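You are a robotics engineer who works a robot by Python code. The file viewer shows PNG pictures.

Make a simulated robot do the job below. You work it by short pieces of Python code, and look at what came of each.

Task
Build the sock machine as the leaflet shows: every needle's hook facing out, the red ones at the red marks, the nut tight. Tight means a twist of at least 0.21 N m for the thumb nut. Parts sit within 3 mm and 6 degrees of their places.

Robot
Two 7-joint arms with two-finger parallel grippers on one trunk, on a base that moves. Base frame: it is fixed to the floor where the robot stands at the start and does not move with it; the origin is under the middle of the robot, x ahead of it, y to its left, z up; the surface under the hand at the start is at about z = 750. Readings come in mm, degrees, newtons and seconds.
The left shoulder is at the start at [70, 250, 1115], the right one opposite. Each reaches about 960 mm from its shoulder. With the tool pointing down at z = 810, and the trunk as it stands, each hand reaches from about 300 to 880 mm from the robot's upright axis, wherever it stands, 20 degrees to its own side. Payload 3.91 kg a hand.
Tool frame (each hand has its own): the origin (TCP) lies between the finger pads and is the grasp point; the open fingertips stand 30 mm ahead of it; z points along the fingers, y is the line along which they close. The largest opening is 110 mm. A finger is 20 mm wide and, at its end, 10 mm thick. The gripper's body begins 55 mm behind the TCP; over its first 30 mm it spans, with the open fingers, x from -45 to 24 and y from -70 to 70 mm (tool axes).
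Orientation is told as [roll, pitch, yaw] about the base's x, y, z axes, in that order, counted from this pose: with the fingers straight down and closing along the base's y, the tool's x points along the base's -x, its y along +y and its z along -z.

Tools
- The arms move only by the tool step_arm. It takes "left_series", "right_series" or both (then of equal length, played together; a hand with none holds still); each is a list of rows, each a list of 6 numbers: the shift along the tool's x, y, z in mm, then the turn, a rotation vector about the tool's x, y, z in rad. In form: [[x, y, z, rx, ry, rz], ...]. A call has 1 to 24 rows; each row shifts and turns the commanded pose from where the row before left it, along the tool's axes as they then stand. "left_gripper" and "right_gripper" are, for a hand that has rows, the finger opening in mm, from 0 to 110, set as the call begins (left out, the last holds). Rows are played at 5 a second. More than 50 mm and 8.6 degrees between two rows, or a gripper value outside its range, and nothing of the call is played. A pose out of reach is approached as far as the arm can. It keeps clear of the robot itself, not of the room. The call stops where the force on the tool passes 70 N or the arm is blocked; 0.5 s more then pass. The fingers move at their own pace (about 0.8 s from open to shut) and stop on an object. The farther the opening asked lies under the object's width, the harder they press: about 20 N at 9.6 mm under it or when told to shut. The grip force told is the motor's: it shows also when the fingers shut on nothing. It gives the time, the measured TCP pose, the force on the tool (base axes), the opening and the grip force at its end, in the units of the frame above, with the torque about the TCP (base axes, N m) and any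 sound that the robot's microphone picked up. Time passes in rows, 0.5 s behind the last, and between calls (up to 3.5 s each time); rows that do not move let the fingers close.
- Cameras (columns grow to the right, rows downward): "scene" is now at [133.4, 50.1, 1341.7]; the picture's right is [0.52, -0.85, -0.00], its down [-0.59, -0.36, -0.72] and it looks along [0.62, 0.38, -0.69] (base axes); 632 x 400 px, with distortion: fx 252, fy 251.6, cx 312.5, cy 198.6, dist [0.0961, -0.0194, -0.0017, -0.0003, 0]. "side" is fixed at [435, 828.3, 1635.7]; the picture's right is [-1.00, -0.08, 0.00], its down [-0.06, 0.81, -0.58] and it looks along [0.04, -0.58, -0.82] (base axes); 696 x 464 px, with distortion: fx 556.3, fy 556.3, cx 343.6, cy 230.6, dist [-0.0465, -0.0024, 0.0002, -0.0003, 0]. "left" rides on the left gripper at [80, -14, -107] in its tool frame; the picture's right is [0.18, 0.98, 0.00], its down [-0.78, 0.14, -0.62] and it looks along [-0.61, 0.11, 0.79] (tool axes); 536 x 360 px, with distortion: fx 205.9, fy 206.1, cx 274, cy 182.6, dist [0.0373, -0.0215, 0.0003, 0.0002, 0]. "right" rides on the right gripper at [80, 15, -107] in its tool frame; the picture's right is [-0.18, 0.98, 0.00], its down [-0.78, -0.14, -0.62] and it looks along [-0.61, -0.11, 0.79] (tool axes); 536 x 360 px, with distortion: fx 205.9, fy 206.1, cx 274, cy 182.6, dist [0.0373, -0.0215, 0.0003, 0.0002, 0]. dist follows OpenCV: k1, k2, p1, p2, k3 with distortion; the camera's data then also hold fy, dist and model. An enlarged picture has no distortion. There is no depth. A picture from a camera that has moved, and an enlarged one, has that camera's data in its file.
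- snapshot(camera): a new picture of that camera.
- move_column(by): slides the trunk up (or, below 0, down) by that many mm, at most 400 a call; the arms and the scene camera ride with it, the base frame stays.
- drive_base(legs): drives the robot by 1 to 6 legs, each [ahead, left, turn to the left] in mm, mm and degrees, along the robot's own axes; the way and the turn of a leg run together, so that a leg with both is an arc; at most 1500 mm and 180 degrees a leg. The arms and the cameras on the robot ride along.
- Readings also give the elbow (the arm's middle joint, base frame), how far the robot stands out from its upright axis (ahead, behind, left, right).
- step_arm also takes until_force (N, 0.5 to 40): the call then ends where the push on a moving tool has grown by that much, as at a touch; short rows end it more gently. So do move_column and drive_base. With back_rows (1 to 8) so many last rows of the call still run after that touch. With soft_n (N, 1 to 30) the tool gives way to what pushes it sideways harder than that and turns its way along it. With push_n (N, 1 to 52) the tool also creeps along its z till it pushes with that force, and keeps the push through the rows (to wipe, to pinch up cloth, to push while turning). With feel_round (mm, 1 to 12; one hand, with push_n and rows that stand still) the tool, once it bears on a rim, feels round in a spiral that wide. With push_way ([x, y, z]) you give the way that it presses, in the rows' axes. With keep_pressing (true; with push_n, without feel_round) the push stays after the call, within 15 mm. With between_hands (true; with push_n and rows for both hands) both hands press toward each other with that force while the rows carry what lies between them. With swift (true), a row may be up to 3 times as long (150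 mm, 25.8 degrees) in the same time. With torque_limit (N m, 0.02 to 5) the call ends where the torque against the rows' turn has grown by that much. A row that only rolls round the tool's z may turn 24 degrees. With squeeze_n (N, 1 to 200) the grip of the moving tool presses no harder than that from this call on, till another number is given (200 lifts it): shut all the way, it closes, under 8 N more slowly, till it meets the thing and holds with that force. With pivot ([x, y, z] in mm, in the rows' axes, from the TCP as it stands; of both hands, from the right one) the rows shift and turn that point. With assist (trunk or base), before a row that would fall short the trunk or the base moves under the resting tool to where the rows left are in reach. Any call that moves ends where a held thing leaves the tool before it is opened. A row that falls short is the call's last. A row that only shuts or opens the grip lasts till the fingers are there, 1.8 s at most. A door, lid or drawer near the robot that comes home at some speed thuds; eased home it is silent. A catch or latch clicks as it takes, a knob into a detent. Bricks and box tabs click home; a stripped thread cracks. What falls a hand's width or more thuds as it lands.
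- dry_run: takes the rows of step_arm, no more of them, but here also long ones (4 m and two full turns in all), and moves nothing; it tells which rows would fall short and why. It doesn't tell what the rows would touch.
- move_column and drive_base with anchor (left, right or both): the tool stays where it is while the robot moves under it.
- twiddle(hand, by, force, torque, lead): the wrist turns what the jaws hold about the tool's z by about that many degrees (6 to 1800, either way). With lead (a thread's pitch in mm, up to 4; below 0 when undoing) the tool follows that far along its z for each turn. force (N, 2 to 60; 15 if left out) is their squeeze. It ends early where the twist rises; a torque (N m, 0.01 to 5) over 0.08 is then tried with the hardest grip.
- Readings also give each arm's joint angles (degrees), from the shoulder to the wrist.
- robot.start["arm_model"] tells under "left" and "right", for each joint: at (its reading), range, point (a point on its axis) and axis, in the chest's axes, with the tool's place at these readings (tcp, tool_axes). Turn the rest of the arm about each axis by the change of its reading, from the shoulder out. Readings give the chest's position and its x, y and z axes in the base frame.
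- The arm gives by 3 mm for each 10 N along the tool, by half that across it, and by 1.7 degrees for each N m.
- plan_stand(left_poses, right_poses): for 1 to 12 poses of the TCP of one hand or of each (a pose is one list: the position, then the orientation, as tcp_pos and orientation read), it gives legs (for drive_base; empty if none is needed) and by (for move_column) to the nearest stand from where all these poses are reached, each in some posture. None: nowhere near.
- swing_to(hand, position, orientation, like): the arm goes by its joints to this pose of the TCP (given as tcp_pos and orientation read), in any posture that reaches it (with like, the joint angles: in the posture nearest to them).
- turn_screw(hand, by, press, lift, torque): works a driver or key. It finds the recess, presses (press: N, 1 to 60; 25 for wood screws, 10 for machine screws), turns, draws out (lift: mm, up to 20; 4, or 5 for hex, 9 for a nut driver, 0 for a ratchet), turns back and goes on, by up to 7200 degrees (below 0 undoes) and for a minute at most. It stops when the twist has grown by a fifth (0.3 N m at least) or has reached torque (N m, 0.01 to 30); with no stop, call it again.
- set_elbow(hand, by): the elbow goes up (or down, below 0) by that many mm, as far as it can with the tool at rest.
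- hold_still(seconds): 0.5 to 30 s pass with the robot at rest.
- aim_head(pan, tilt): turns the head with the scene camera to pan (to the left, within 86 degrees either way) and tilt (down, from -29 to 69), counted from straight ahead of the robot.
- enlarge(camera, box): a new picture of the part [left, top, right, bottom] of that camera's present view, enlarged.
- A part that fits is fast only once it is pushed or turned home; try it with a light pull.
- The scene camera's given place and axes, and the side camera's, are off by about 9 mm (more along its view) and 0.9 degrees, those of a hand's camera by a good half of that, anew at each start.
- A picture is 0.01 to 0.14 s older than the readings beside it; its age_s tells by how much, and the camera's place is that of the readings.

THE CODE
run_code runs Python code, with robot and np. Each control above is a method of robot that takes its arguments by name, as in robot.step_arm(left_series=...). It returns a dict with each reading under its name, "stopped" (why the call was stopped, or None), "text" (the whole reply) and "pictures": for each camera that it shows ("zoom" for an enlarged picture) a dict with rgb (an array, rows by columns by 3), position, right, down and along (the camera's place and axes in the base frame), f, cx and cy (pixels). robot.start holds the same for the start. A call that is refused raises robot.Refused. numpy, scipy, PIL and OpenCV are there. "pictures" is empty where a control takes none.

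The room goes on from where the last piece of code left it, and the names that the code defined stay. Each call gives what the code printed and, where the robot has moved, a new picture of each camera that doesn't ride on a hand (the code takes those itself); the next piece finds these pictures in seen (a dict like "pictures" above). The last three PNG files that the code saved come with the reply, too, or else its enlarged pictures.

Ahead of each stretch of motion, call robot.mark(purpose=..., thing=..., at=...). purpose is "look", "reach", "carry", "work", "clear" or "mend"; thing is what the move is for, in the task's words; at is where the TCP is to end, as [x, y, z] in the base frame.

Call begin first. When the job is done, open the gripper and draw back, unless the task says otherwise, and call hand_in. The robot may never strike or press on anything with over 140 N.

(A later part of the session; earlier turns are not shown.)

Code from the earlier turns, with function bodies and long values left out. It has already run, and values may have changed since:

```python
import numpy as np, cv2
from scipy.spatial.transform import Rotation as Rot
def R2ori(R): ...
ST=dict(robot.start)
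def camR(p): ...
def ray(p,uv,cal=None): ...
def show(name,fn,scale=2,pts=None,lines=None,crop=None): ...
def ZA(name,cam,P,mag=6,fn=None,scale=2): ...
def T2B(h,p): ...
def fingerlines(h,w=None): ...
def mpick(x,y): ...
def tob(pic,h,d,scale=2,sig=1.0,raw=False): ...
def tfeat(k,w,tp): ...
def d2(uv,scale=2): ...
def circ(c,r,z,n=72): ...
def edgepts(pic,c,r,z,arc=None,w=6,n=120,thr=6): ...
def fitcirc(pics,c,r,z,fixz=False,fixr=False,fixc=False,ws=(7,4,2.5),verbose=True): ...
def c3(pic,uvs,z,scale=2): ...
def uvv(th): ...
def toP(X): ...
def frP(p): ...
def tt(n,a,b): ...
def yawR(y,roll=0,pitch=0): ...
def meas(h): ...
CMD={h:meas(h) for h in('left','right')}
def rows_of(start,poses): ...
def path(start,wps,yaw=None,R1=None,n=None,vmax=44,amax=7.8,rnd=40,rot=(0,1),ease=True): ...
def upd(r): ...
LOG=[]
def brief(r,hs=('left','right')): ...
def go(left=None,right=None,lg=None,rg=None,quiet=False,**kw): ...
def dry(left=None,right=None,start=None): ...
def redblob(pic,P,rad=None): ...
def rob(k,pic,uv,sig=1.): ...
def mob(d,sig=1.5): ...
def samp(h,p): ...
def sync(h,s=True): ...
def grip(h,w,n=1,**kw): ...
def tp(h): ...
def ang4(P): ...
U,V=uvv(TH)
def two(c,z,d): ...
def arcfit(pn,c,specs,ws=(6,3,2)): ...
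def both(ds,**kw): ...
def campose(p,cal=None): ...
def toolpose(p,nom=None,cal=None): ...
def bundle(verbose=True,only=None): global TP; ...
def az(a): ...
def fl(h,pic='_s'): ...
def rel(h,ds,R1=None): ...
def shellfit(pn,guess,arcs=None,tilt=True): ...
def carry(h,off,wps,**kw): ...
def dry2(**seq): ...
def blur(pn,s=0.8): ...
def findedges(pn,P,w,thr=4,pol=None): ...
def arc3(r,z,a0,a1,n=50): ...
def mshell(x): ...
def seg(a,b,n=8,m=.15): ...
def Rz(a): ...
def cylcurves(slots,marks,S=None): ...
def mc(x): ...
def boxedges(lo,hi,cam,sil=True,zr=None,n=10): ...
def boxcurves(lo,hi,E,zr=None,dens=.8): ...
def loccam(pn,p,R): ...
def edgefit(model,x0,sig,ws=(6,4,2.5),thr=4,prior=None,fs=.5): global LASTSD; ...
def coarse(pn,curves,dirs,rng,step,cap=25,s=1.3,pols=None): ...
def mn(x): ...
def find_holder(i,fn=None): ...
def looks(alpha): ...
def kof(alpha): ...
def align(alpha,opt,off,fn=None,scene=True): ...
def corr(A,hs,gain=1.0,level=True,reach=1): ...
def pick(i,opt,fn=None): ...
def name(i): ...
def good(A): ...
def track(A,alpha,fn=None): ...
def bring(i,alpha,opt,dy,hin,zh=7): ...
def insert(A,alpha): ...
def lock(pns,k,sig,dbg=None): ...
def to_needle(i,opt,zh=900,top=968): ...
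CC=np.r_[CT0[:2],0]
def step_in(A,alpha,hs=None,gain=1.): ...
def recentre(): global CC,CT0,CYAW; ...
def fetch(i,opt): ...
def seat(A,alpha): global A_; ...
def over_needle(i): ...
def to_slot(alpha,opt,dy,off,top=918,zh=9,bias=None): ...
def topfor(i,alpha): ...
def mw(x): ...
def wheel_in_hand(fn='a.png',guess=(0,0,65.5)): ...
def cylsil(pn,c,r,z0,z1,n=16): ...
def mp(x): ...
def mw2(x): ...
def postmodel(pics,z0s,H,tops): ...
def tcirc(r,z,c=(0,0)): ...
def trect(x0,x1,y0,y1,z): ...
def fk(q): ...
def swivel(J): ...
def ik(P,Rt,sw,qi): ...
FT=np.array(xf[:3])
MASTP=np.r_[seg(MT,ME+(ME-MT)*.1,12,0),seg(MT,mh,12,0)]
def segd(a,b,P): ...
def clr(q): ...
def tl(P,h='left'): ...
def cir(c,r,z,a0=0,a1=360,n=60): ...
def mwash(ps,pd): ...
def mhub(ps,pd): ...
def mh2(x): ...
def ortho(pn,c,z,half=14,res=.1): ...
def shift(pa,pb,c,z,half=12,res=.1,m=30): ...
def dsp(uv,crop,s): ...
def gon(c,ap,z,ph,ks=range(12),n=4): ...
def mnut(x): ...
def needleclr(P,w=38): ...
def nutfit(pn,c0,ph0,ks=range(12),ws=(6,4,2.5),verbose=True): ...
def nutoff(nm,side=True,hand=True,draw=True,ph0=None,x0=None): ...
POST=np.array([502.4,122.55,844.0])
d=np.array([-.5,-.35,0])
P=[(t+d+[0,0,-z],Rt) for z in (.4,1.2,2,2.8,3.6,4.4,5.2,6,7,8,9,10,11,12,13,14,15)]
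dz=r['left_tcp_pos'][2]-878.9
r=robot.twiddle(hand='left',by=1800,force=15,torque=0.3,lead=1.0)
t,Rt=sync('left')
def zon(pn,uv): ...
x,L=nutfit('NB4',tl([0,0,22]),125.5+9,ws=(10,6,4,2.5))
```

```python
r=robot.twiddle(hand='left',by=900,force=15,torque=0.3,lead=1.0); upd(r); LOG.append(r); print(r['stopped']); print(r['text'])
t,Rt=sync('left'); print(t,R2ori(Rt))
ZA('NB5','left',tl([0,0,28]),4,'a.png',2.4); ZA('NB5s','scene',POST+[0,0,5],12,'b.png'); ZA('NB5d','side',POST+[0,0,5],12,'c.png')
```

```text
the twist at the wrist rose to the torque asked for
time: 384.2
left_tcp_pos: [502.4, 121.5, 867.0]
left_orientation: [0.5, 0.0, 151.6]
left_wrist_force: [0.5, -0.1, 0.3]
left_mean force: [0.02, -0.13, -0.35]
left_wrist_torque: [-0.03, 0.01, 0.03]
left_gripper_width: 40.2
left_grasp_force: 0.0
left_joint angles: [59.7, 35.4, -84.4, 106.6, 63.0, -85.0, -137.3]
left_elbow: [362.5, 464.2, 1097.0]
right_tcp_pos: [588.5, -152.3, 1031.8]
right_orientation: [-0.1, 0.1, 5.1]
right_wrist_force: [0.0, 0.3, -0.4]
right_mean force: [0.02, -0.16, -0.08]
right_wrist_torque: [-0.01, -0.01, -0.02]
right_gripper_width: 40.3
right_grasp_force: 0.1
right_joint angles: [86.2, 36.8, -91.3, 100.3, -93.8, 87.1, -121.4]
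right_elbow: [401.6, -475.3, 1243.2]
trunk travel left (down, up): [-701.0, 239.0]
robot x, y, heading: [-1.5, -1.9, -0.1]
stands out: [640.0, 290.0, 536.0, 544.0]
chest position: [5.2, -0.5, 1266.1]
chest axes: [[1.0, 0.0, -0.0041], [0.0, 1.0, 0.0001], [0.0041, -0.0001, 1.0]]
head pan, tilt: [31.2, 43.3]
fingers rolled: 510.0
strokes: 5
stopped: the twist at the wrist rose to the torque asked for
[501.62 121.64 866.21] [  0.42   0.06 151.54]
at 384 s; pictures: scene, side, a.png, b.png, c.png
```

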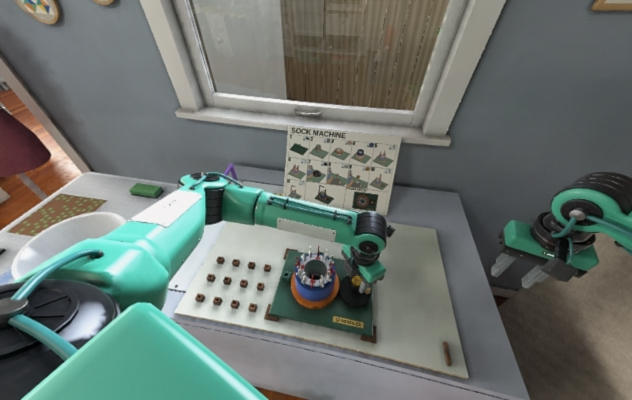

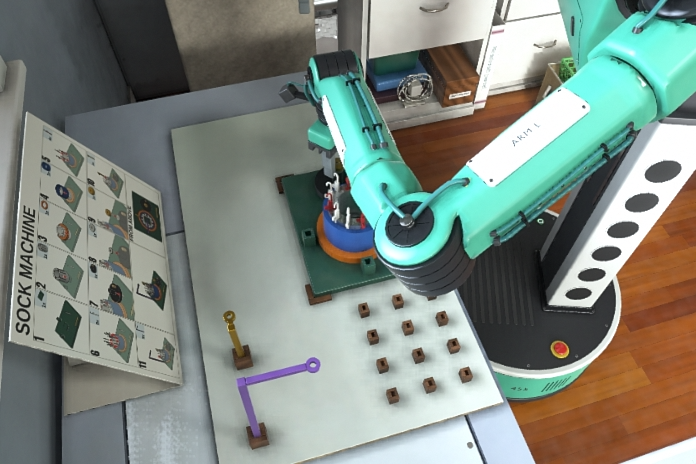

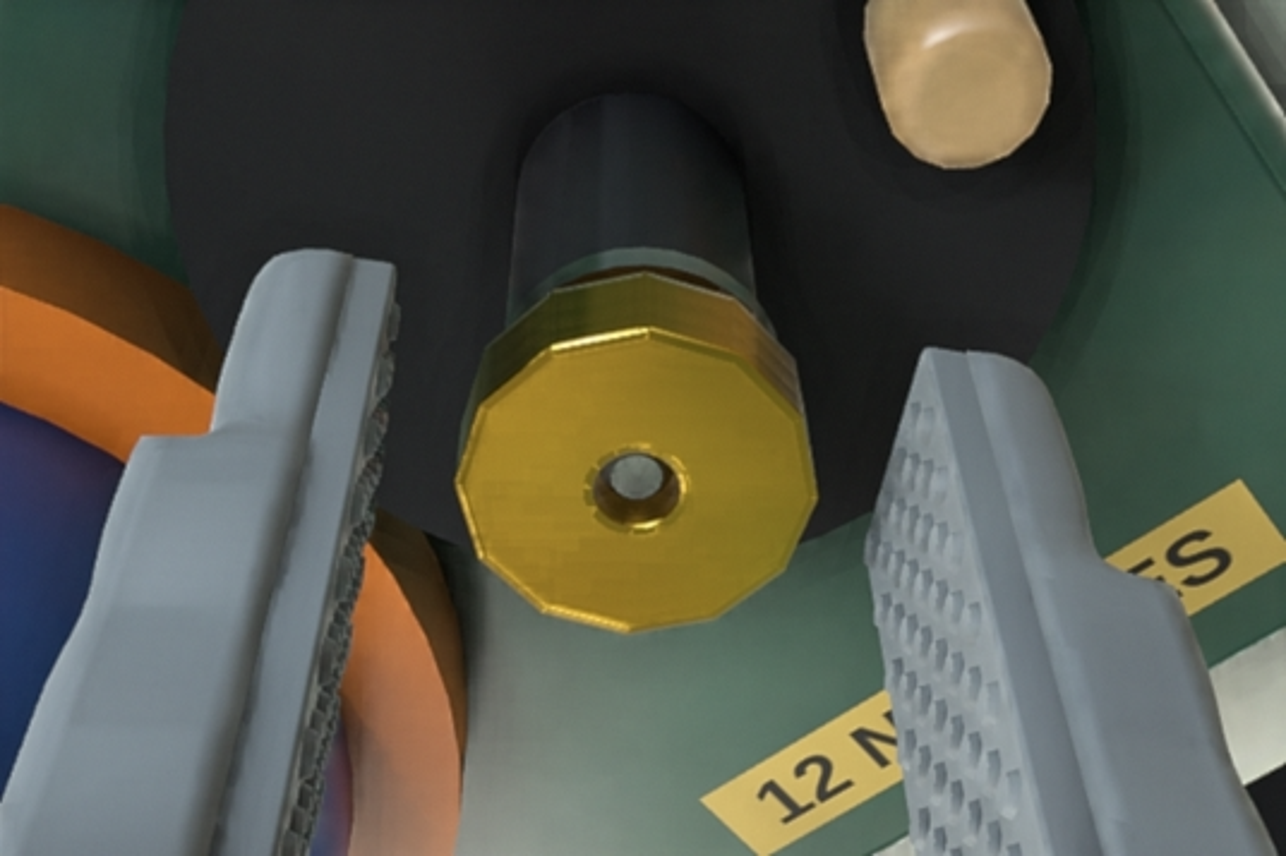

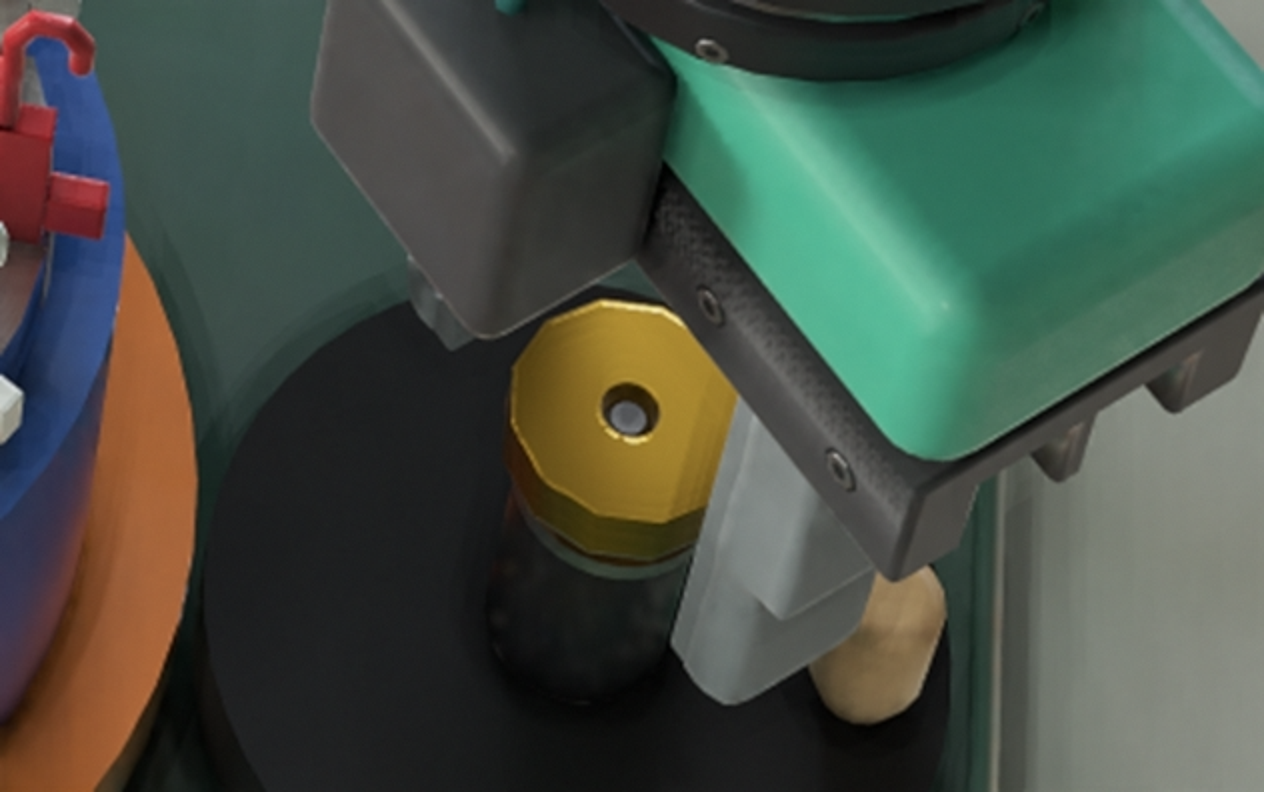

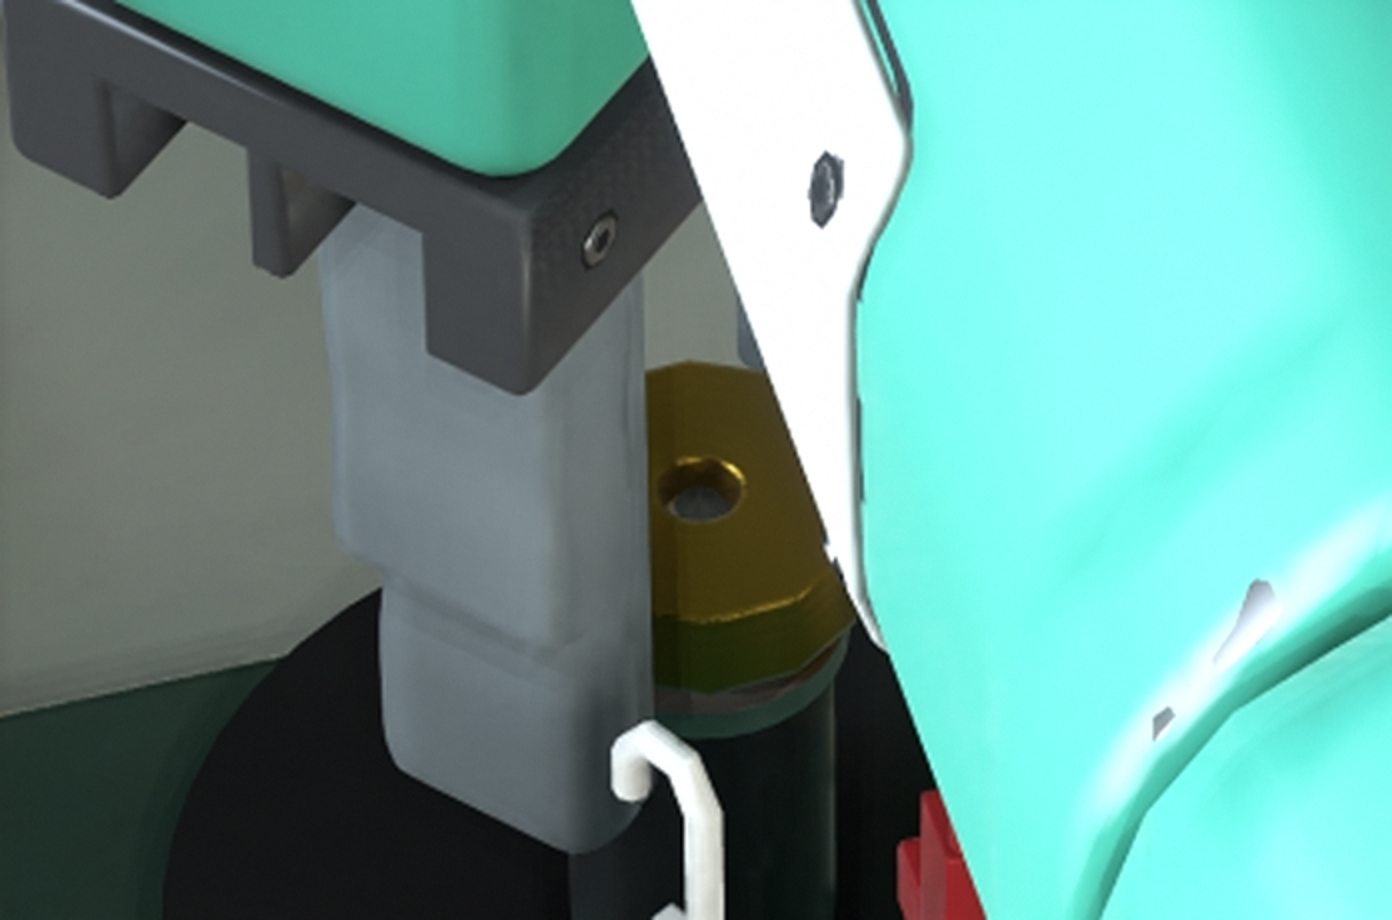

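```python
print('nut top',zon('NB5d',d2((700,489))))
TP={'g_s':(np.array([502.08,121.14,845.25]),yawR(128.55)),'WB1s':(np.array([501.5,123.3,883.0]),yawR(35.3)),'WA2s':(np.array([673.24,499.86,807.78]),yawR(35.25))}
Rc=np.array([[.18,.98,0],[-.78,.14,-.62],[-.61,.11,.79]]).T
def cube(c,h,d0,d1):
    L=[]
    for dd in (d0,d1): L.append([c+Rc@[a*h,b*h,dd] for a,b in((-1,-1),(1,-1),(1,1),(-1,1),(-1,-1))])
    for a,b in((-1,-1),(1,-1),(1,1),(-1,1)): L.append([c+Rc@[a*h,b*h,d0],c+Rc@[a*h,b*h,d1]])
    return [np.array(l) for l in L]
L=cube(np.array([80,-14,-107.]),12,0,-24); print(np.concatenate(L).min(0),np.concatenate(L).max(0))
show('g_s','a.png',4,lines=[TP['g_s'][0]+l@TP['g_s'][1].T for l in L],crop=(400,50,580,200))
show('WB1s','b.png',3,lines=[TP['WB1s'][0]+l@TP['WB1s'][1].T for l in L],crop=(400,100,632,320))
```

```text
nut top [502.11 122.52 845.72]
[  68.48  -30.08 -133.4 ] [106.16  -0.56 -99.56]
at 384 s; pictures: a.png, b.png
```

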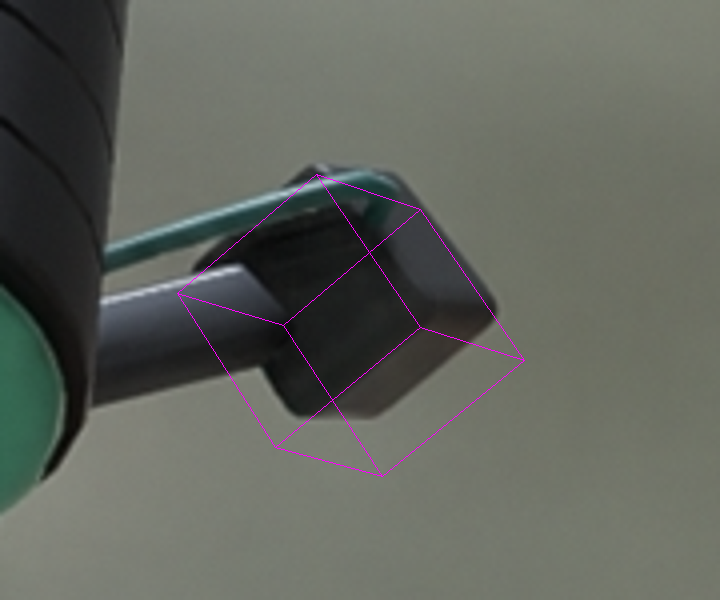

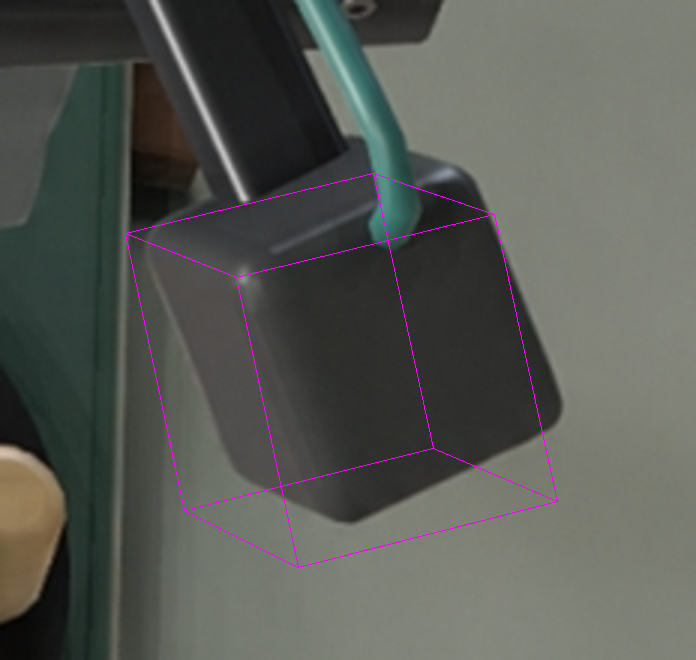

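```python
t,Rt=CMD['left']; FG=FT+1.2*V
P=path(CMD['left'],[t+[0,0,45],[575,200,935],[FG[0],FG[1],965],[FG[0],FG[1],926]],R1=yawR(-69.5),yaw=139,rnd=[18,60,35],rot=(.03,.85),vmax=44)
def mastclr(P):
    out=[]
    for p,R in P:
        pts=np.concatenate(L+[np.array([[x,y,z] for x in(-24,24) for y in (-56,0,56) for z in(-55,-100)])]); Q=p+pts@R.T
        out.append(round(np.linalg.norm(Q[:,None]-MASTP[None],axis=2).min()))
    return out
print(len(P),dry2(left=P),needleclr(P,40),mastclr(P))
robot.mark(purpose='reach',thing='brass yarn feeder',at=[625,495,880])
r=go(left=P+[P[-1]]*2,lg=None)
t,Rt=sync('left'); print(t,R2ori(Rt)); q=np.array(ST['left_joint angles']); print(swivel(fk(q)[2]),clr(q))
ZA('FE1','left',FT+[0,0,-25],3,'a.png',2.4); ZA('FE1s','scene',FT+[0,0,10],6,'b.png'); ZA('MC_s','scene',CC*[1,1,0]+[20,-30,840],5,'c.png')
```

```text
22 every row is in reach [30, 30, 24, 21, 21, 24, 28, 33, 40, 48, 57, 68, 80, 93, 108, 123, 138, 154, 171, 199, 213, 208] [397, 395, 384, 372, 361, 349, 332, 314, 296, 278, 255, 230, 206, 184, 164, 146, 131, 119, 105, 87, 57, 46]
t 390.0
 l p [624.0, 494.7, 928.4] o [0.1, 0.1, -69.4] F [-0.3, 0.1, -0.8] T [-0.01, 0.01, 0.0] w 40.2 g 0.0 cmd-err [-0.54 -0.58  2.4 ] j [56, 59, -60, 80, 73, -86, -52] elb [259, 580, 1148]
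 left_mean force: [0.12, -0.11, 0.04]
 right_mean force: [-0.2, 0.02, -0.05]
 left joints allow a turn about the tool's z of: [120.0, -230.0]
[622.53 495.2  927.85] [  0.23   0.07 -69.39]
-10.295820772913231 145
at 390 s; pictures: scene, side, a.png, b.png, c.png
```

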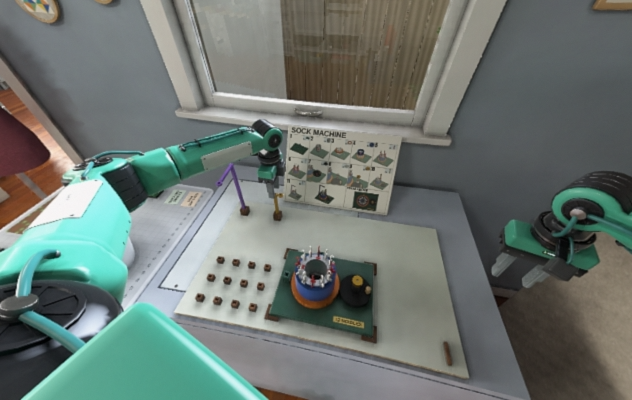

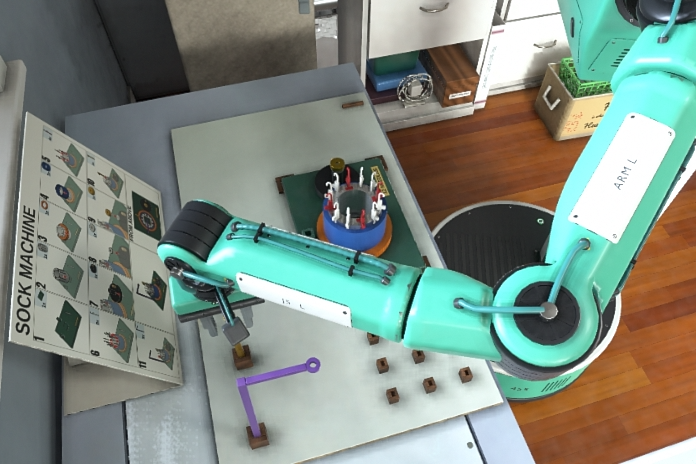

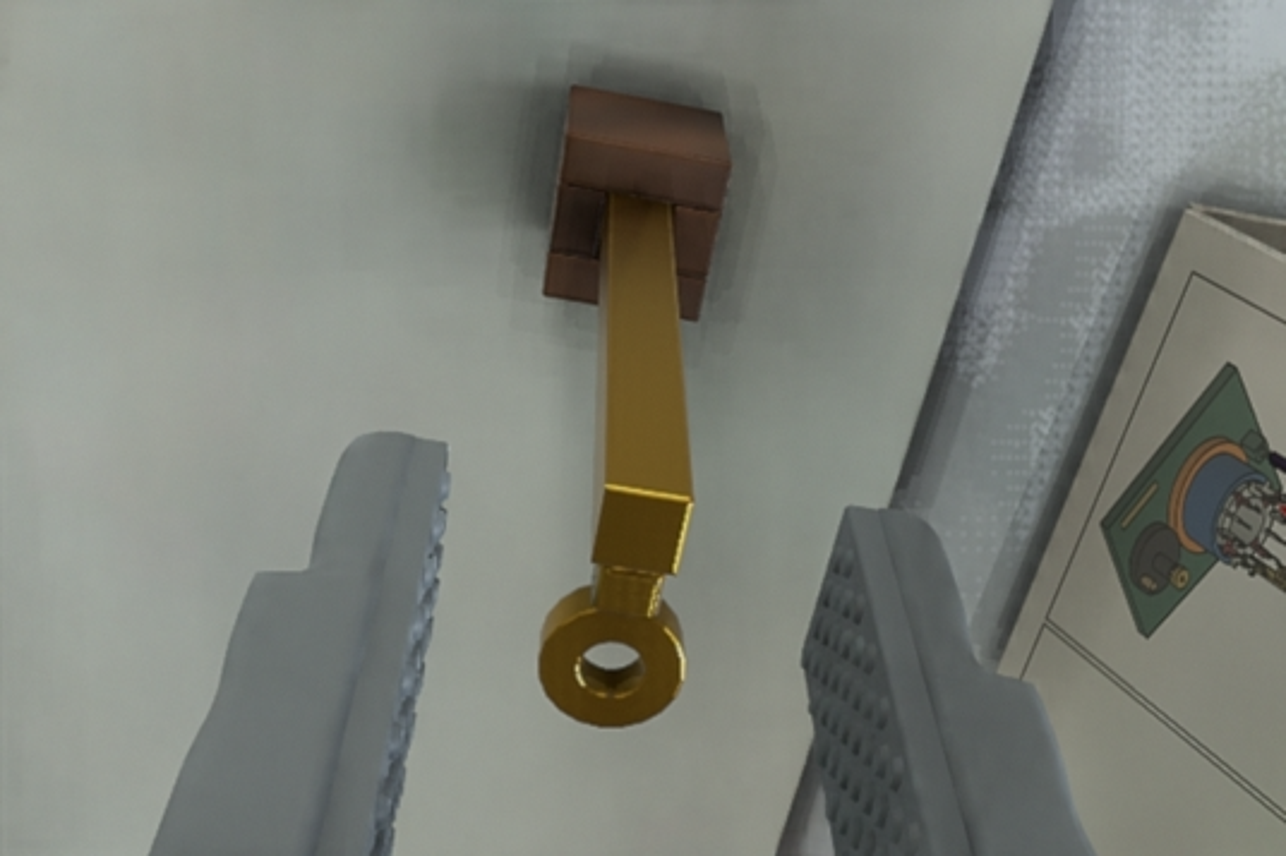

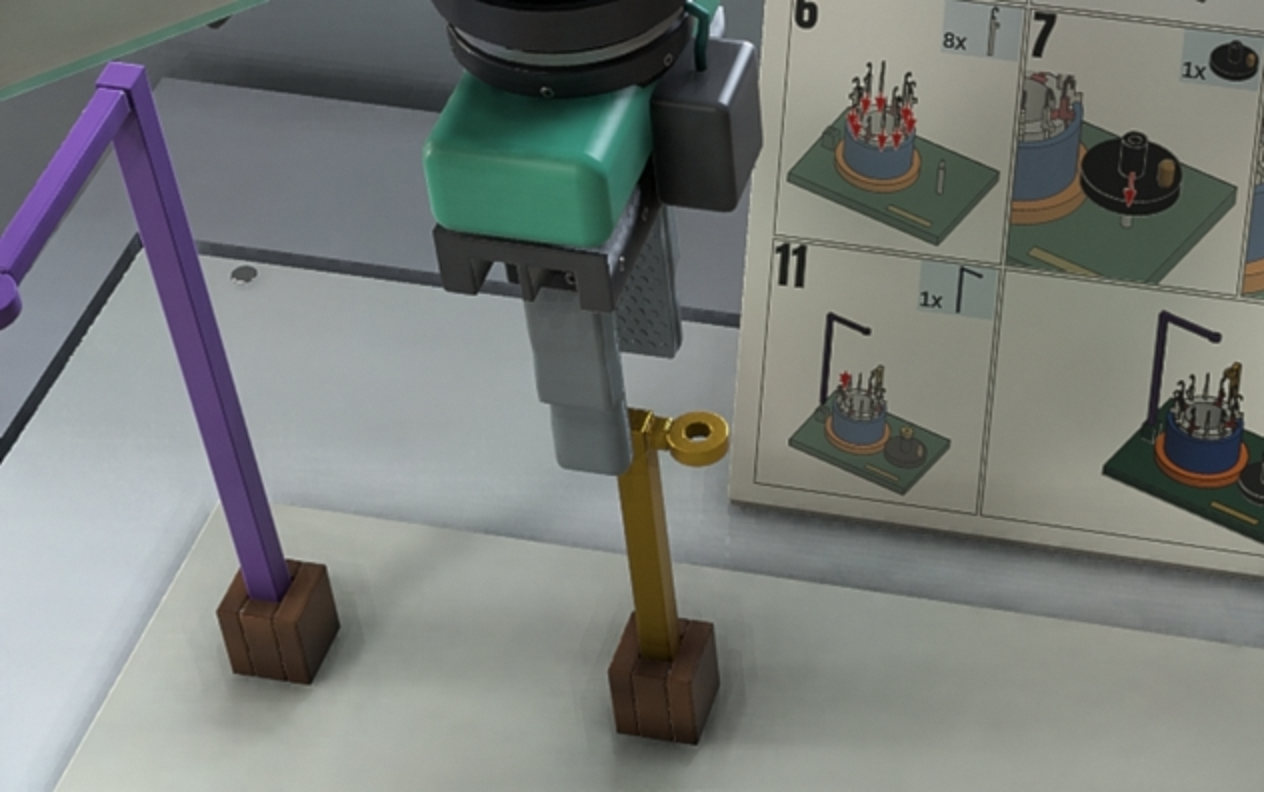

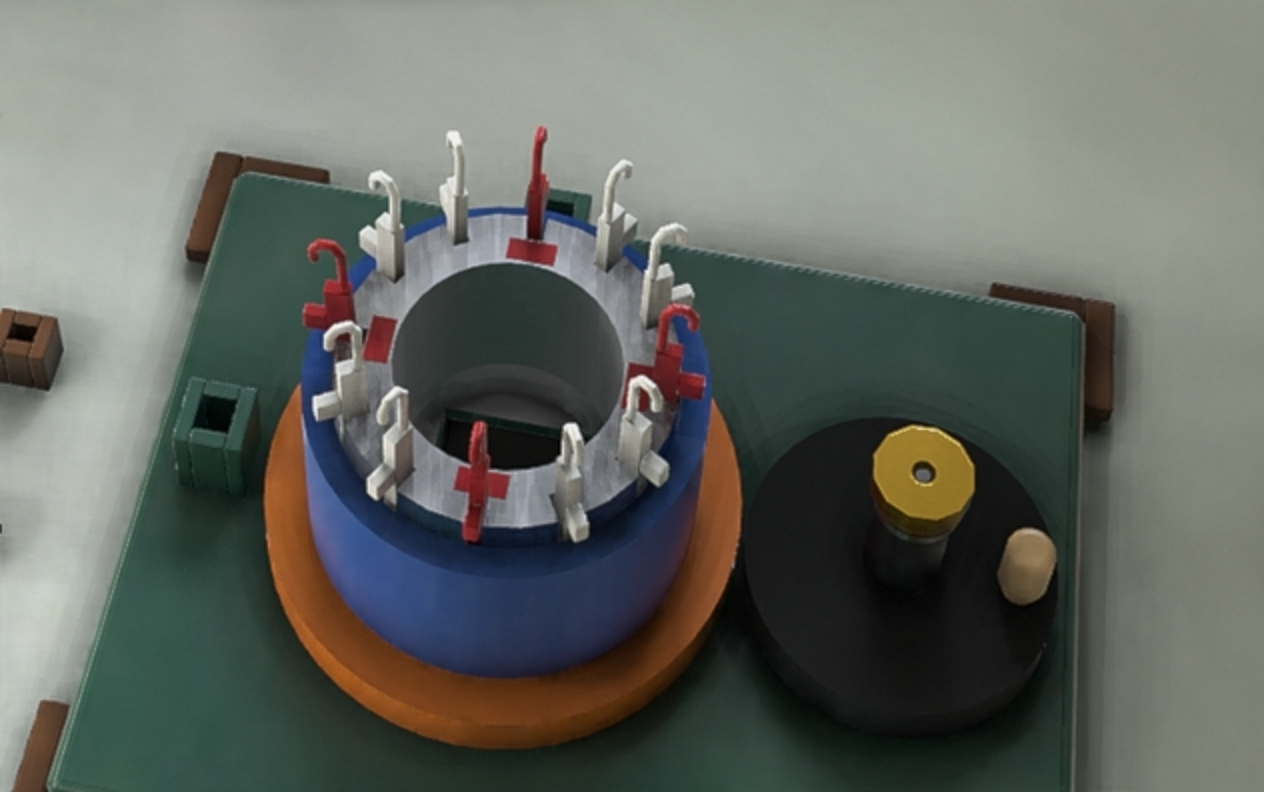

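```python
def postR(x): return Rot.from_rotvec(np.radians([x[3],x[4],0])).as_matrix()@Rz(x[5])
EE={}; m=postmodel(['FE1'],[(-88,-4)],125,[1])
x,info=edgefit(m,[*FT,-.07,-.13,20.5,10],[3,3,.01,.1,.1,2,.05],ws=(10,6,4,2.5)); print(x,info); FTt=Rt.T@(x[:3]-t); print('feeder top in tool',FTt)
show('FE1','a.png',2.4,lines=[c for p,c in m(x)])
ZA('SA_d','side',[543,261,800],10,'b.png'); ZA('SB_s','scene',[432,312,800],12,'c.png')
```

```text
[624.87 493.   888.19  -0.06  -0.14  20.58  10.  ] [(9, 0.1), (12, 0.2), (14, 0.3), (7, 0.2), (7, 0.0), (7, 0.1), (4, 2.3)]
feeder top in tool [-2.94  1.25 39.66]
at 390 s; pictures: a.png, b.png, c.png
```

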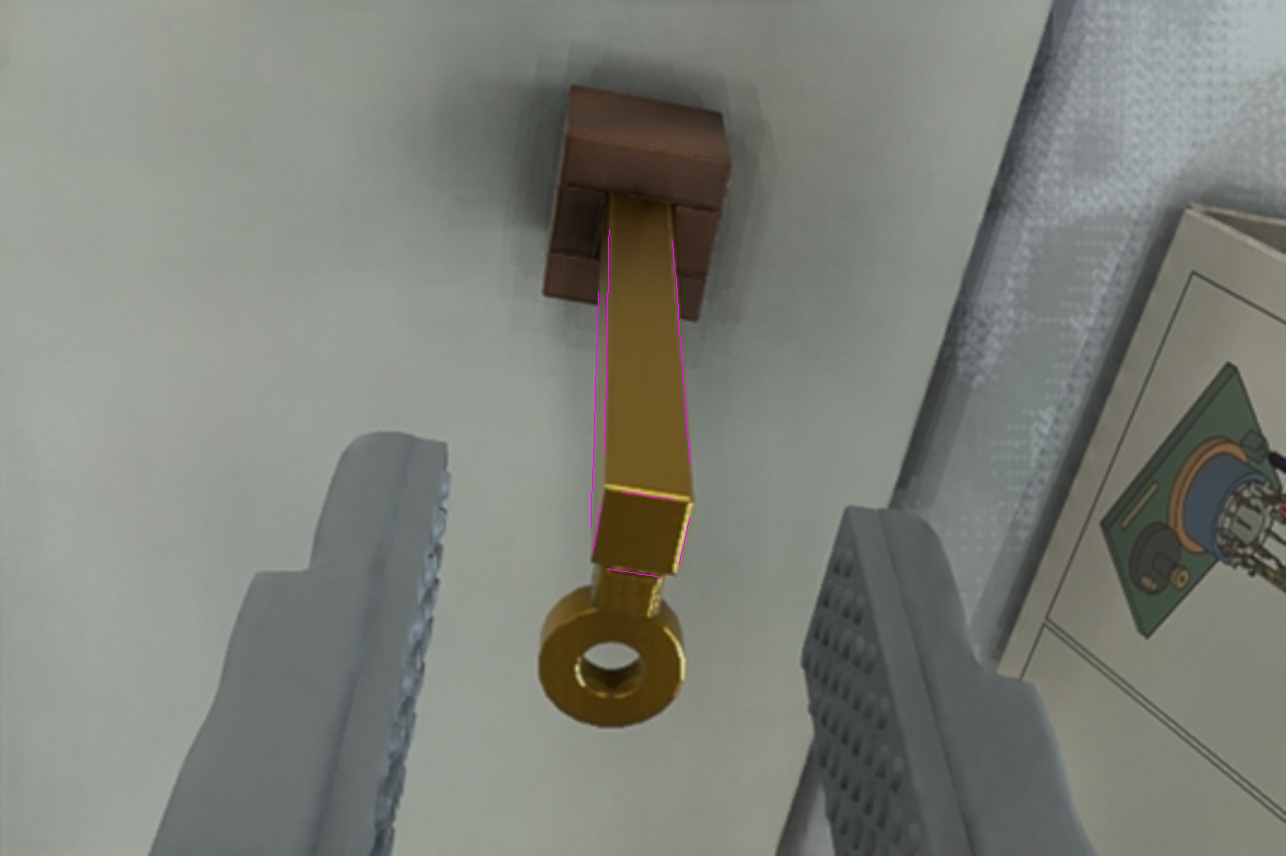

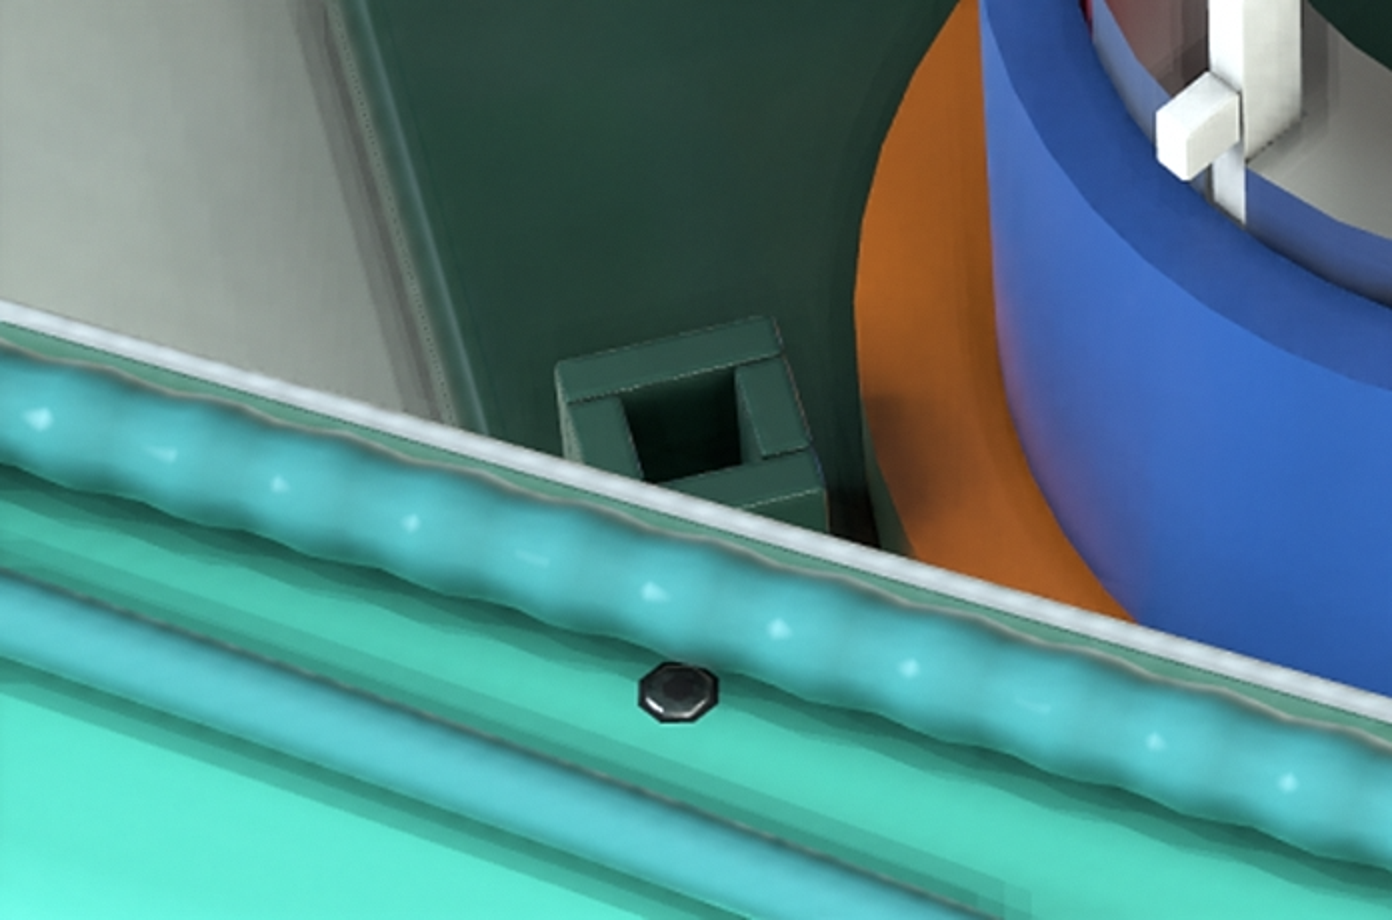

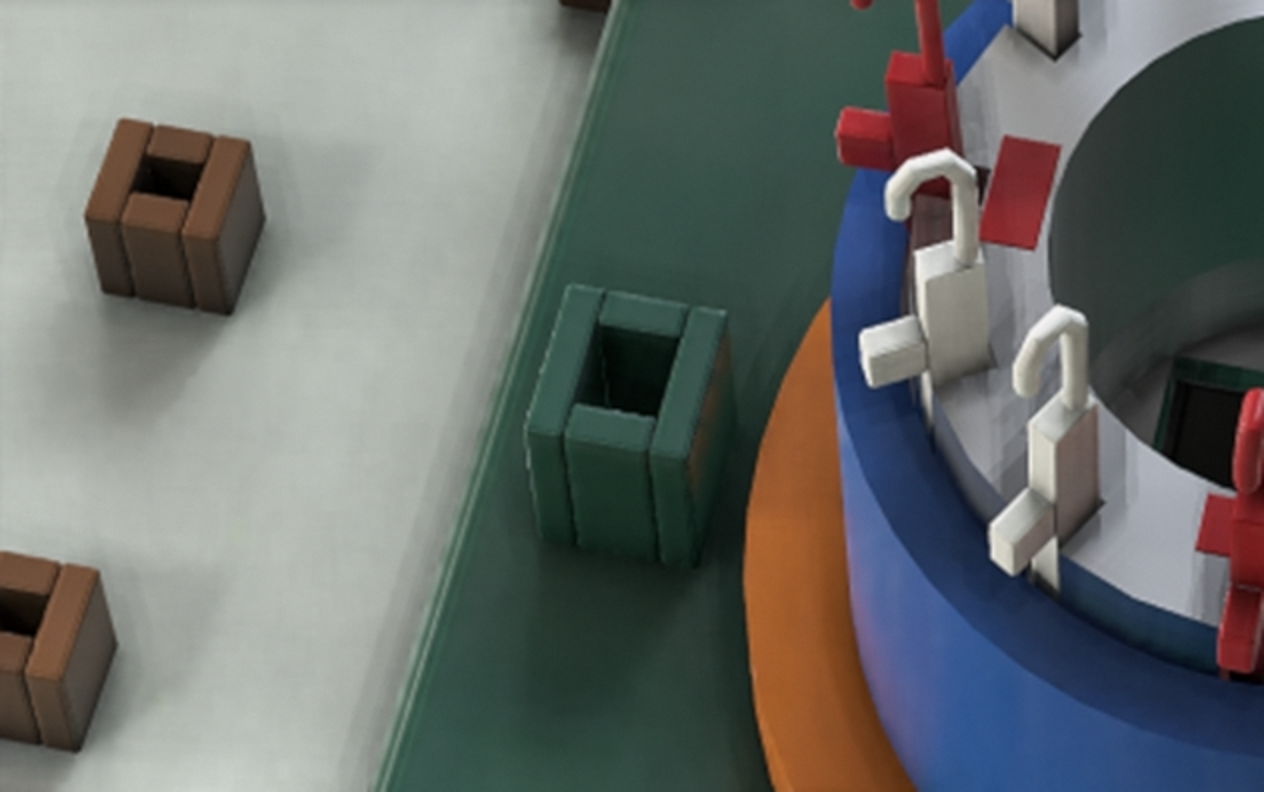

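```python
d=np.array([-1.7,1.25,47.7])
P=rel('left',[d*[.6,.6,.15],d*[1,1,.45],d*[1,1,.8],d])
print(mastclr(P))
r=go(left=P,lg=28)
r=go(left=[CMD['left']]*3,lg=0,squeeze_n=25)
q=np.array(ST['left_joint angles']); print(swivel(fk(q)[2]),clr(q))
t,Rt=sync('left'); print(t,R2ori(Rt))
ZA('FE2','left',tl([0,0,30]),2.2,'a.png',2.4); ZA('FE2s','scene',FT+[0,0,-40],6,'b.png'); ZA('FE2d','side',FT+[0,0,-30],5,'c.png')
```

```text
[43, 36, 25, 23]
t 391.1
 l p [626.3, 495.2, 880.1] o [0.0, 0.1, -69.4] F [-0.1, -1.2, -0.1] T [0.04, 0.02, 0.0] w 28.2 g 0.2 cmd-err [ 1.84  1.02 -0.05] j [53, 56, -62, 76, 72, -81, -54] elb [267, 575, 1136]
 left joints allow a turn about the tool's z of: [120.0, -230.0]
t 392.3
 l p [627.0, 495.5, 880.2] o [0.0, 0.1, -69.4] F [-0.2, 1.2, -0.3] T [-0.01, 0.04, 0.02] w 9.8 g 19.7 cmd-err [2.54 1.32 0.05] j [53, 56, -62, 76, 72, -82, -54] elb [264, 575, 1134]
 left_mean force: [-0.11, -0.24, 0.3]
 right_mean force: [0.01, -0.09, 0.06]
 left joints allow a turn about the tool's z of: [120.0, -230.0]
-8.458371230549158 116
[623.94 494.98 880.17] [ -0.06   0.   -69.4 ]
at 392 s; pictures: scene, side, a.png, b.png, c.png
```

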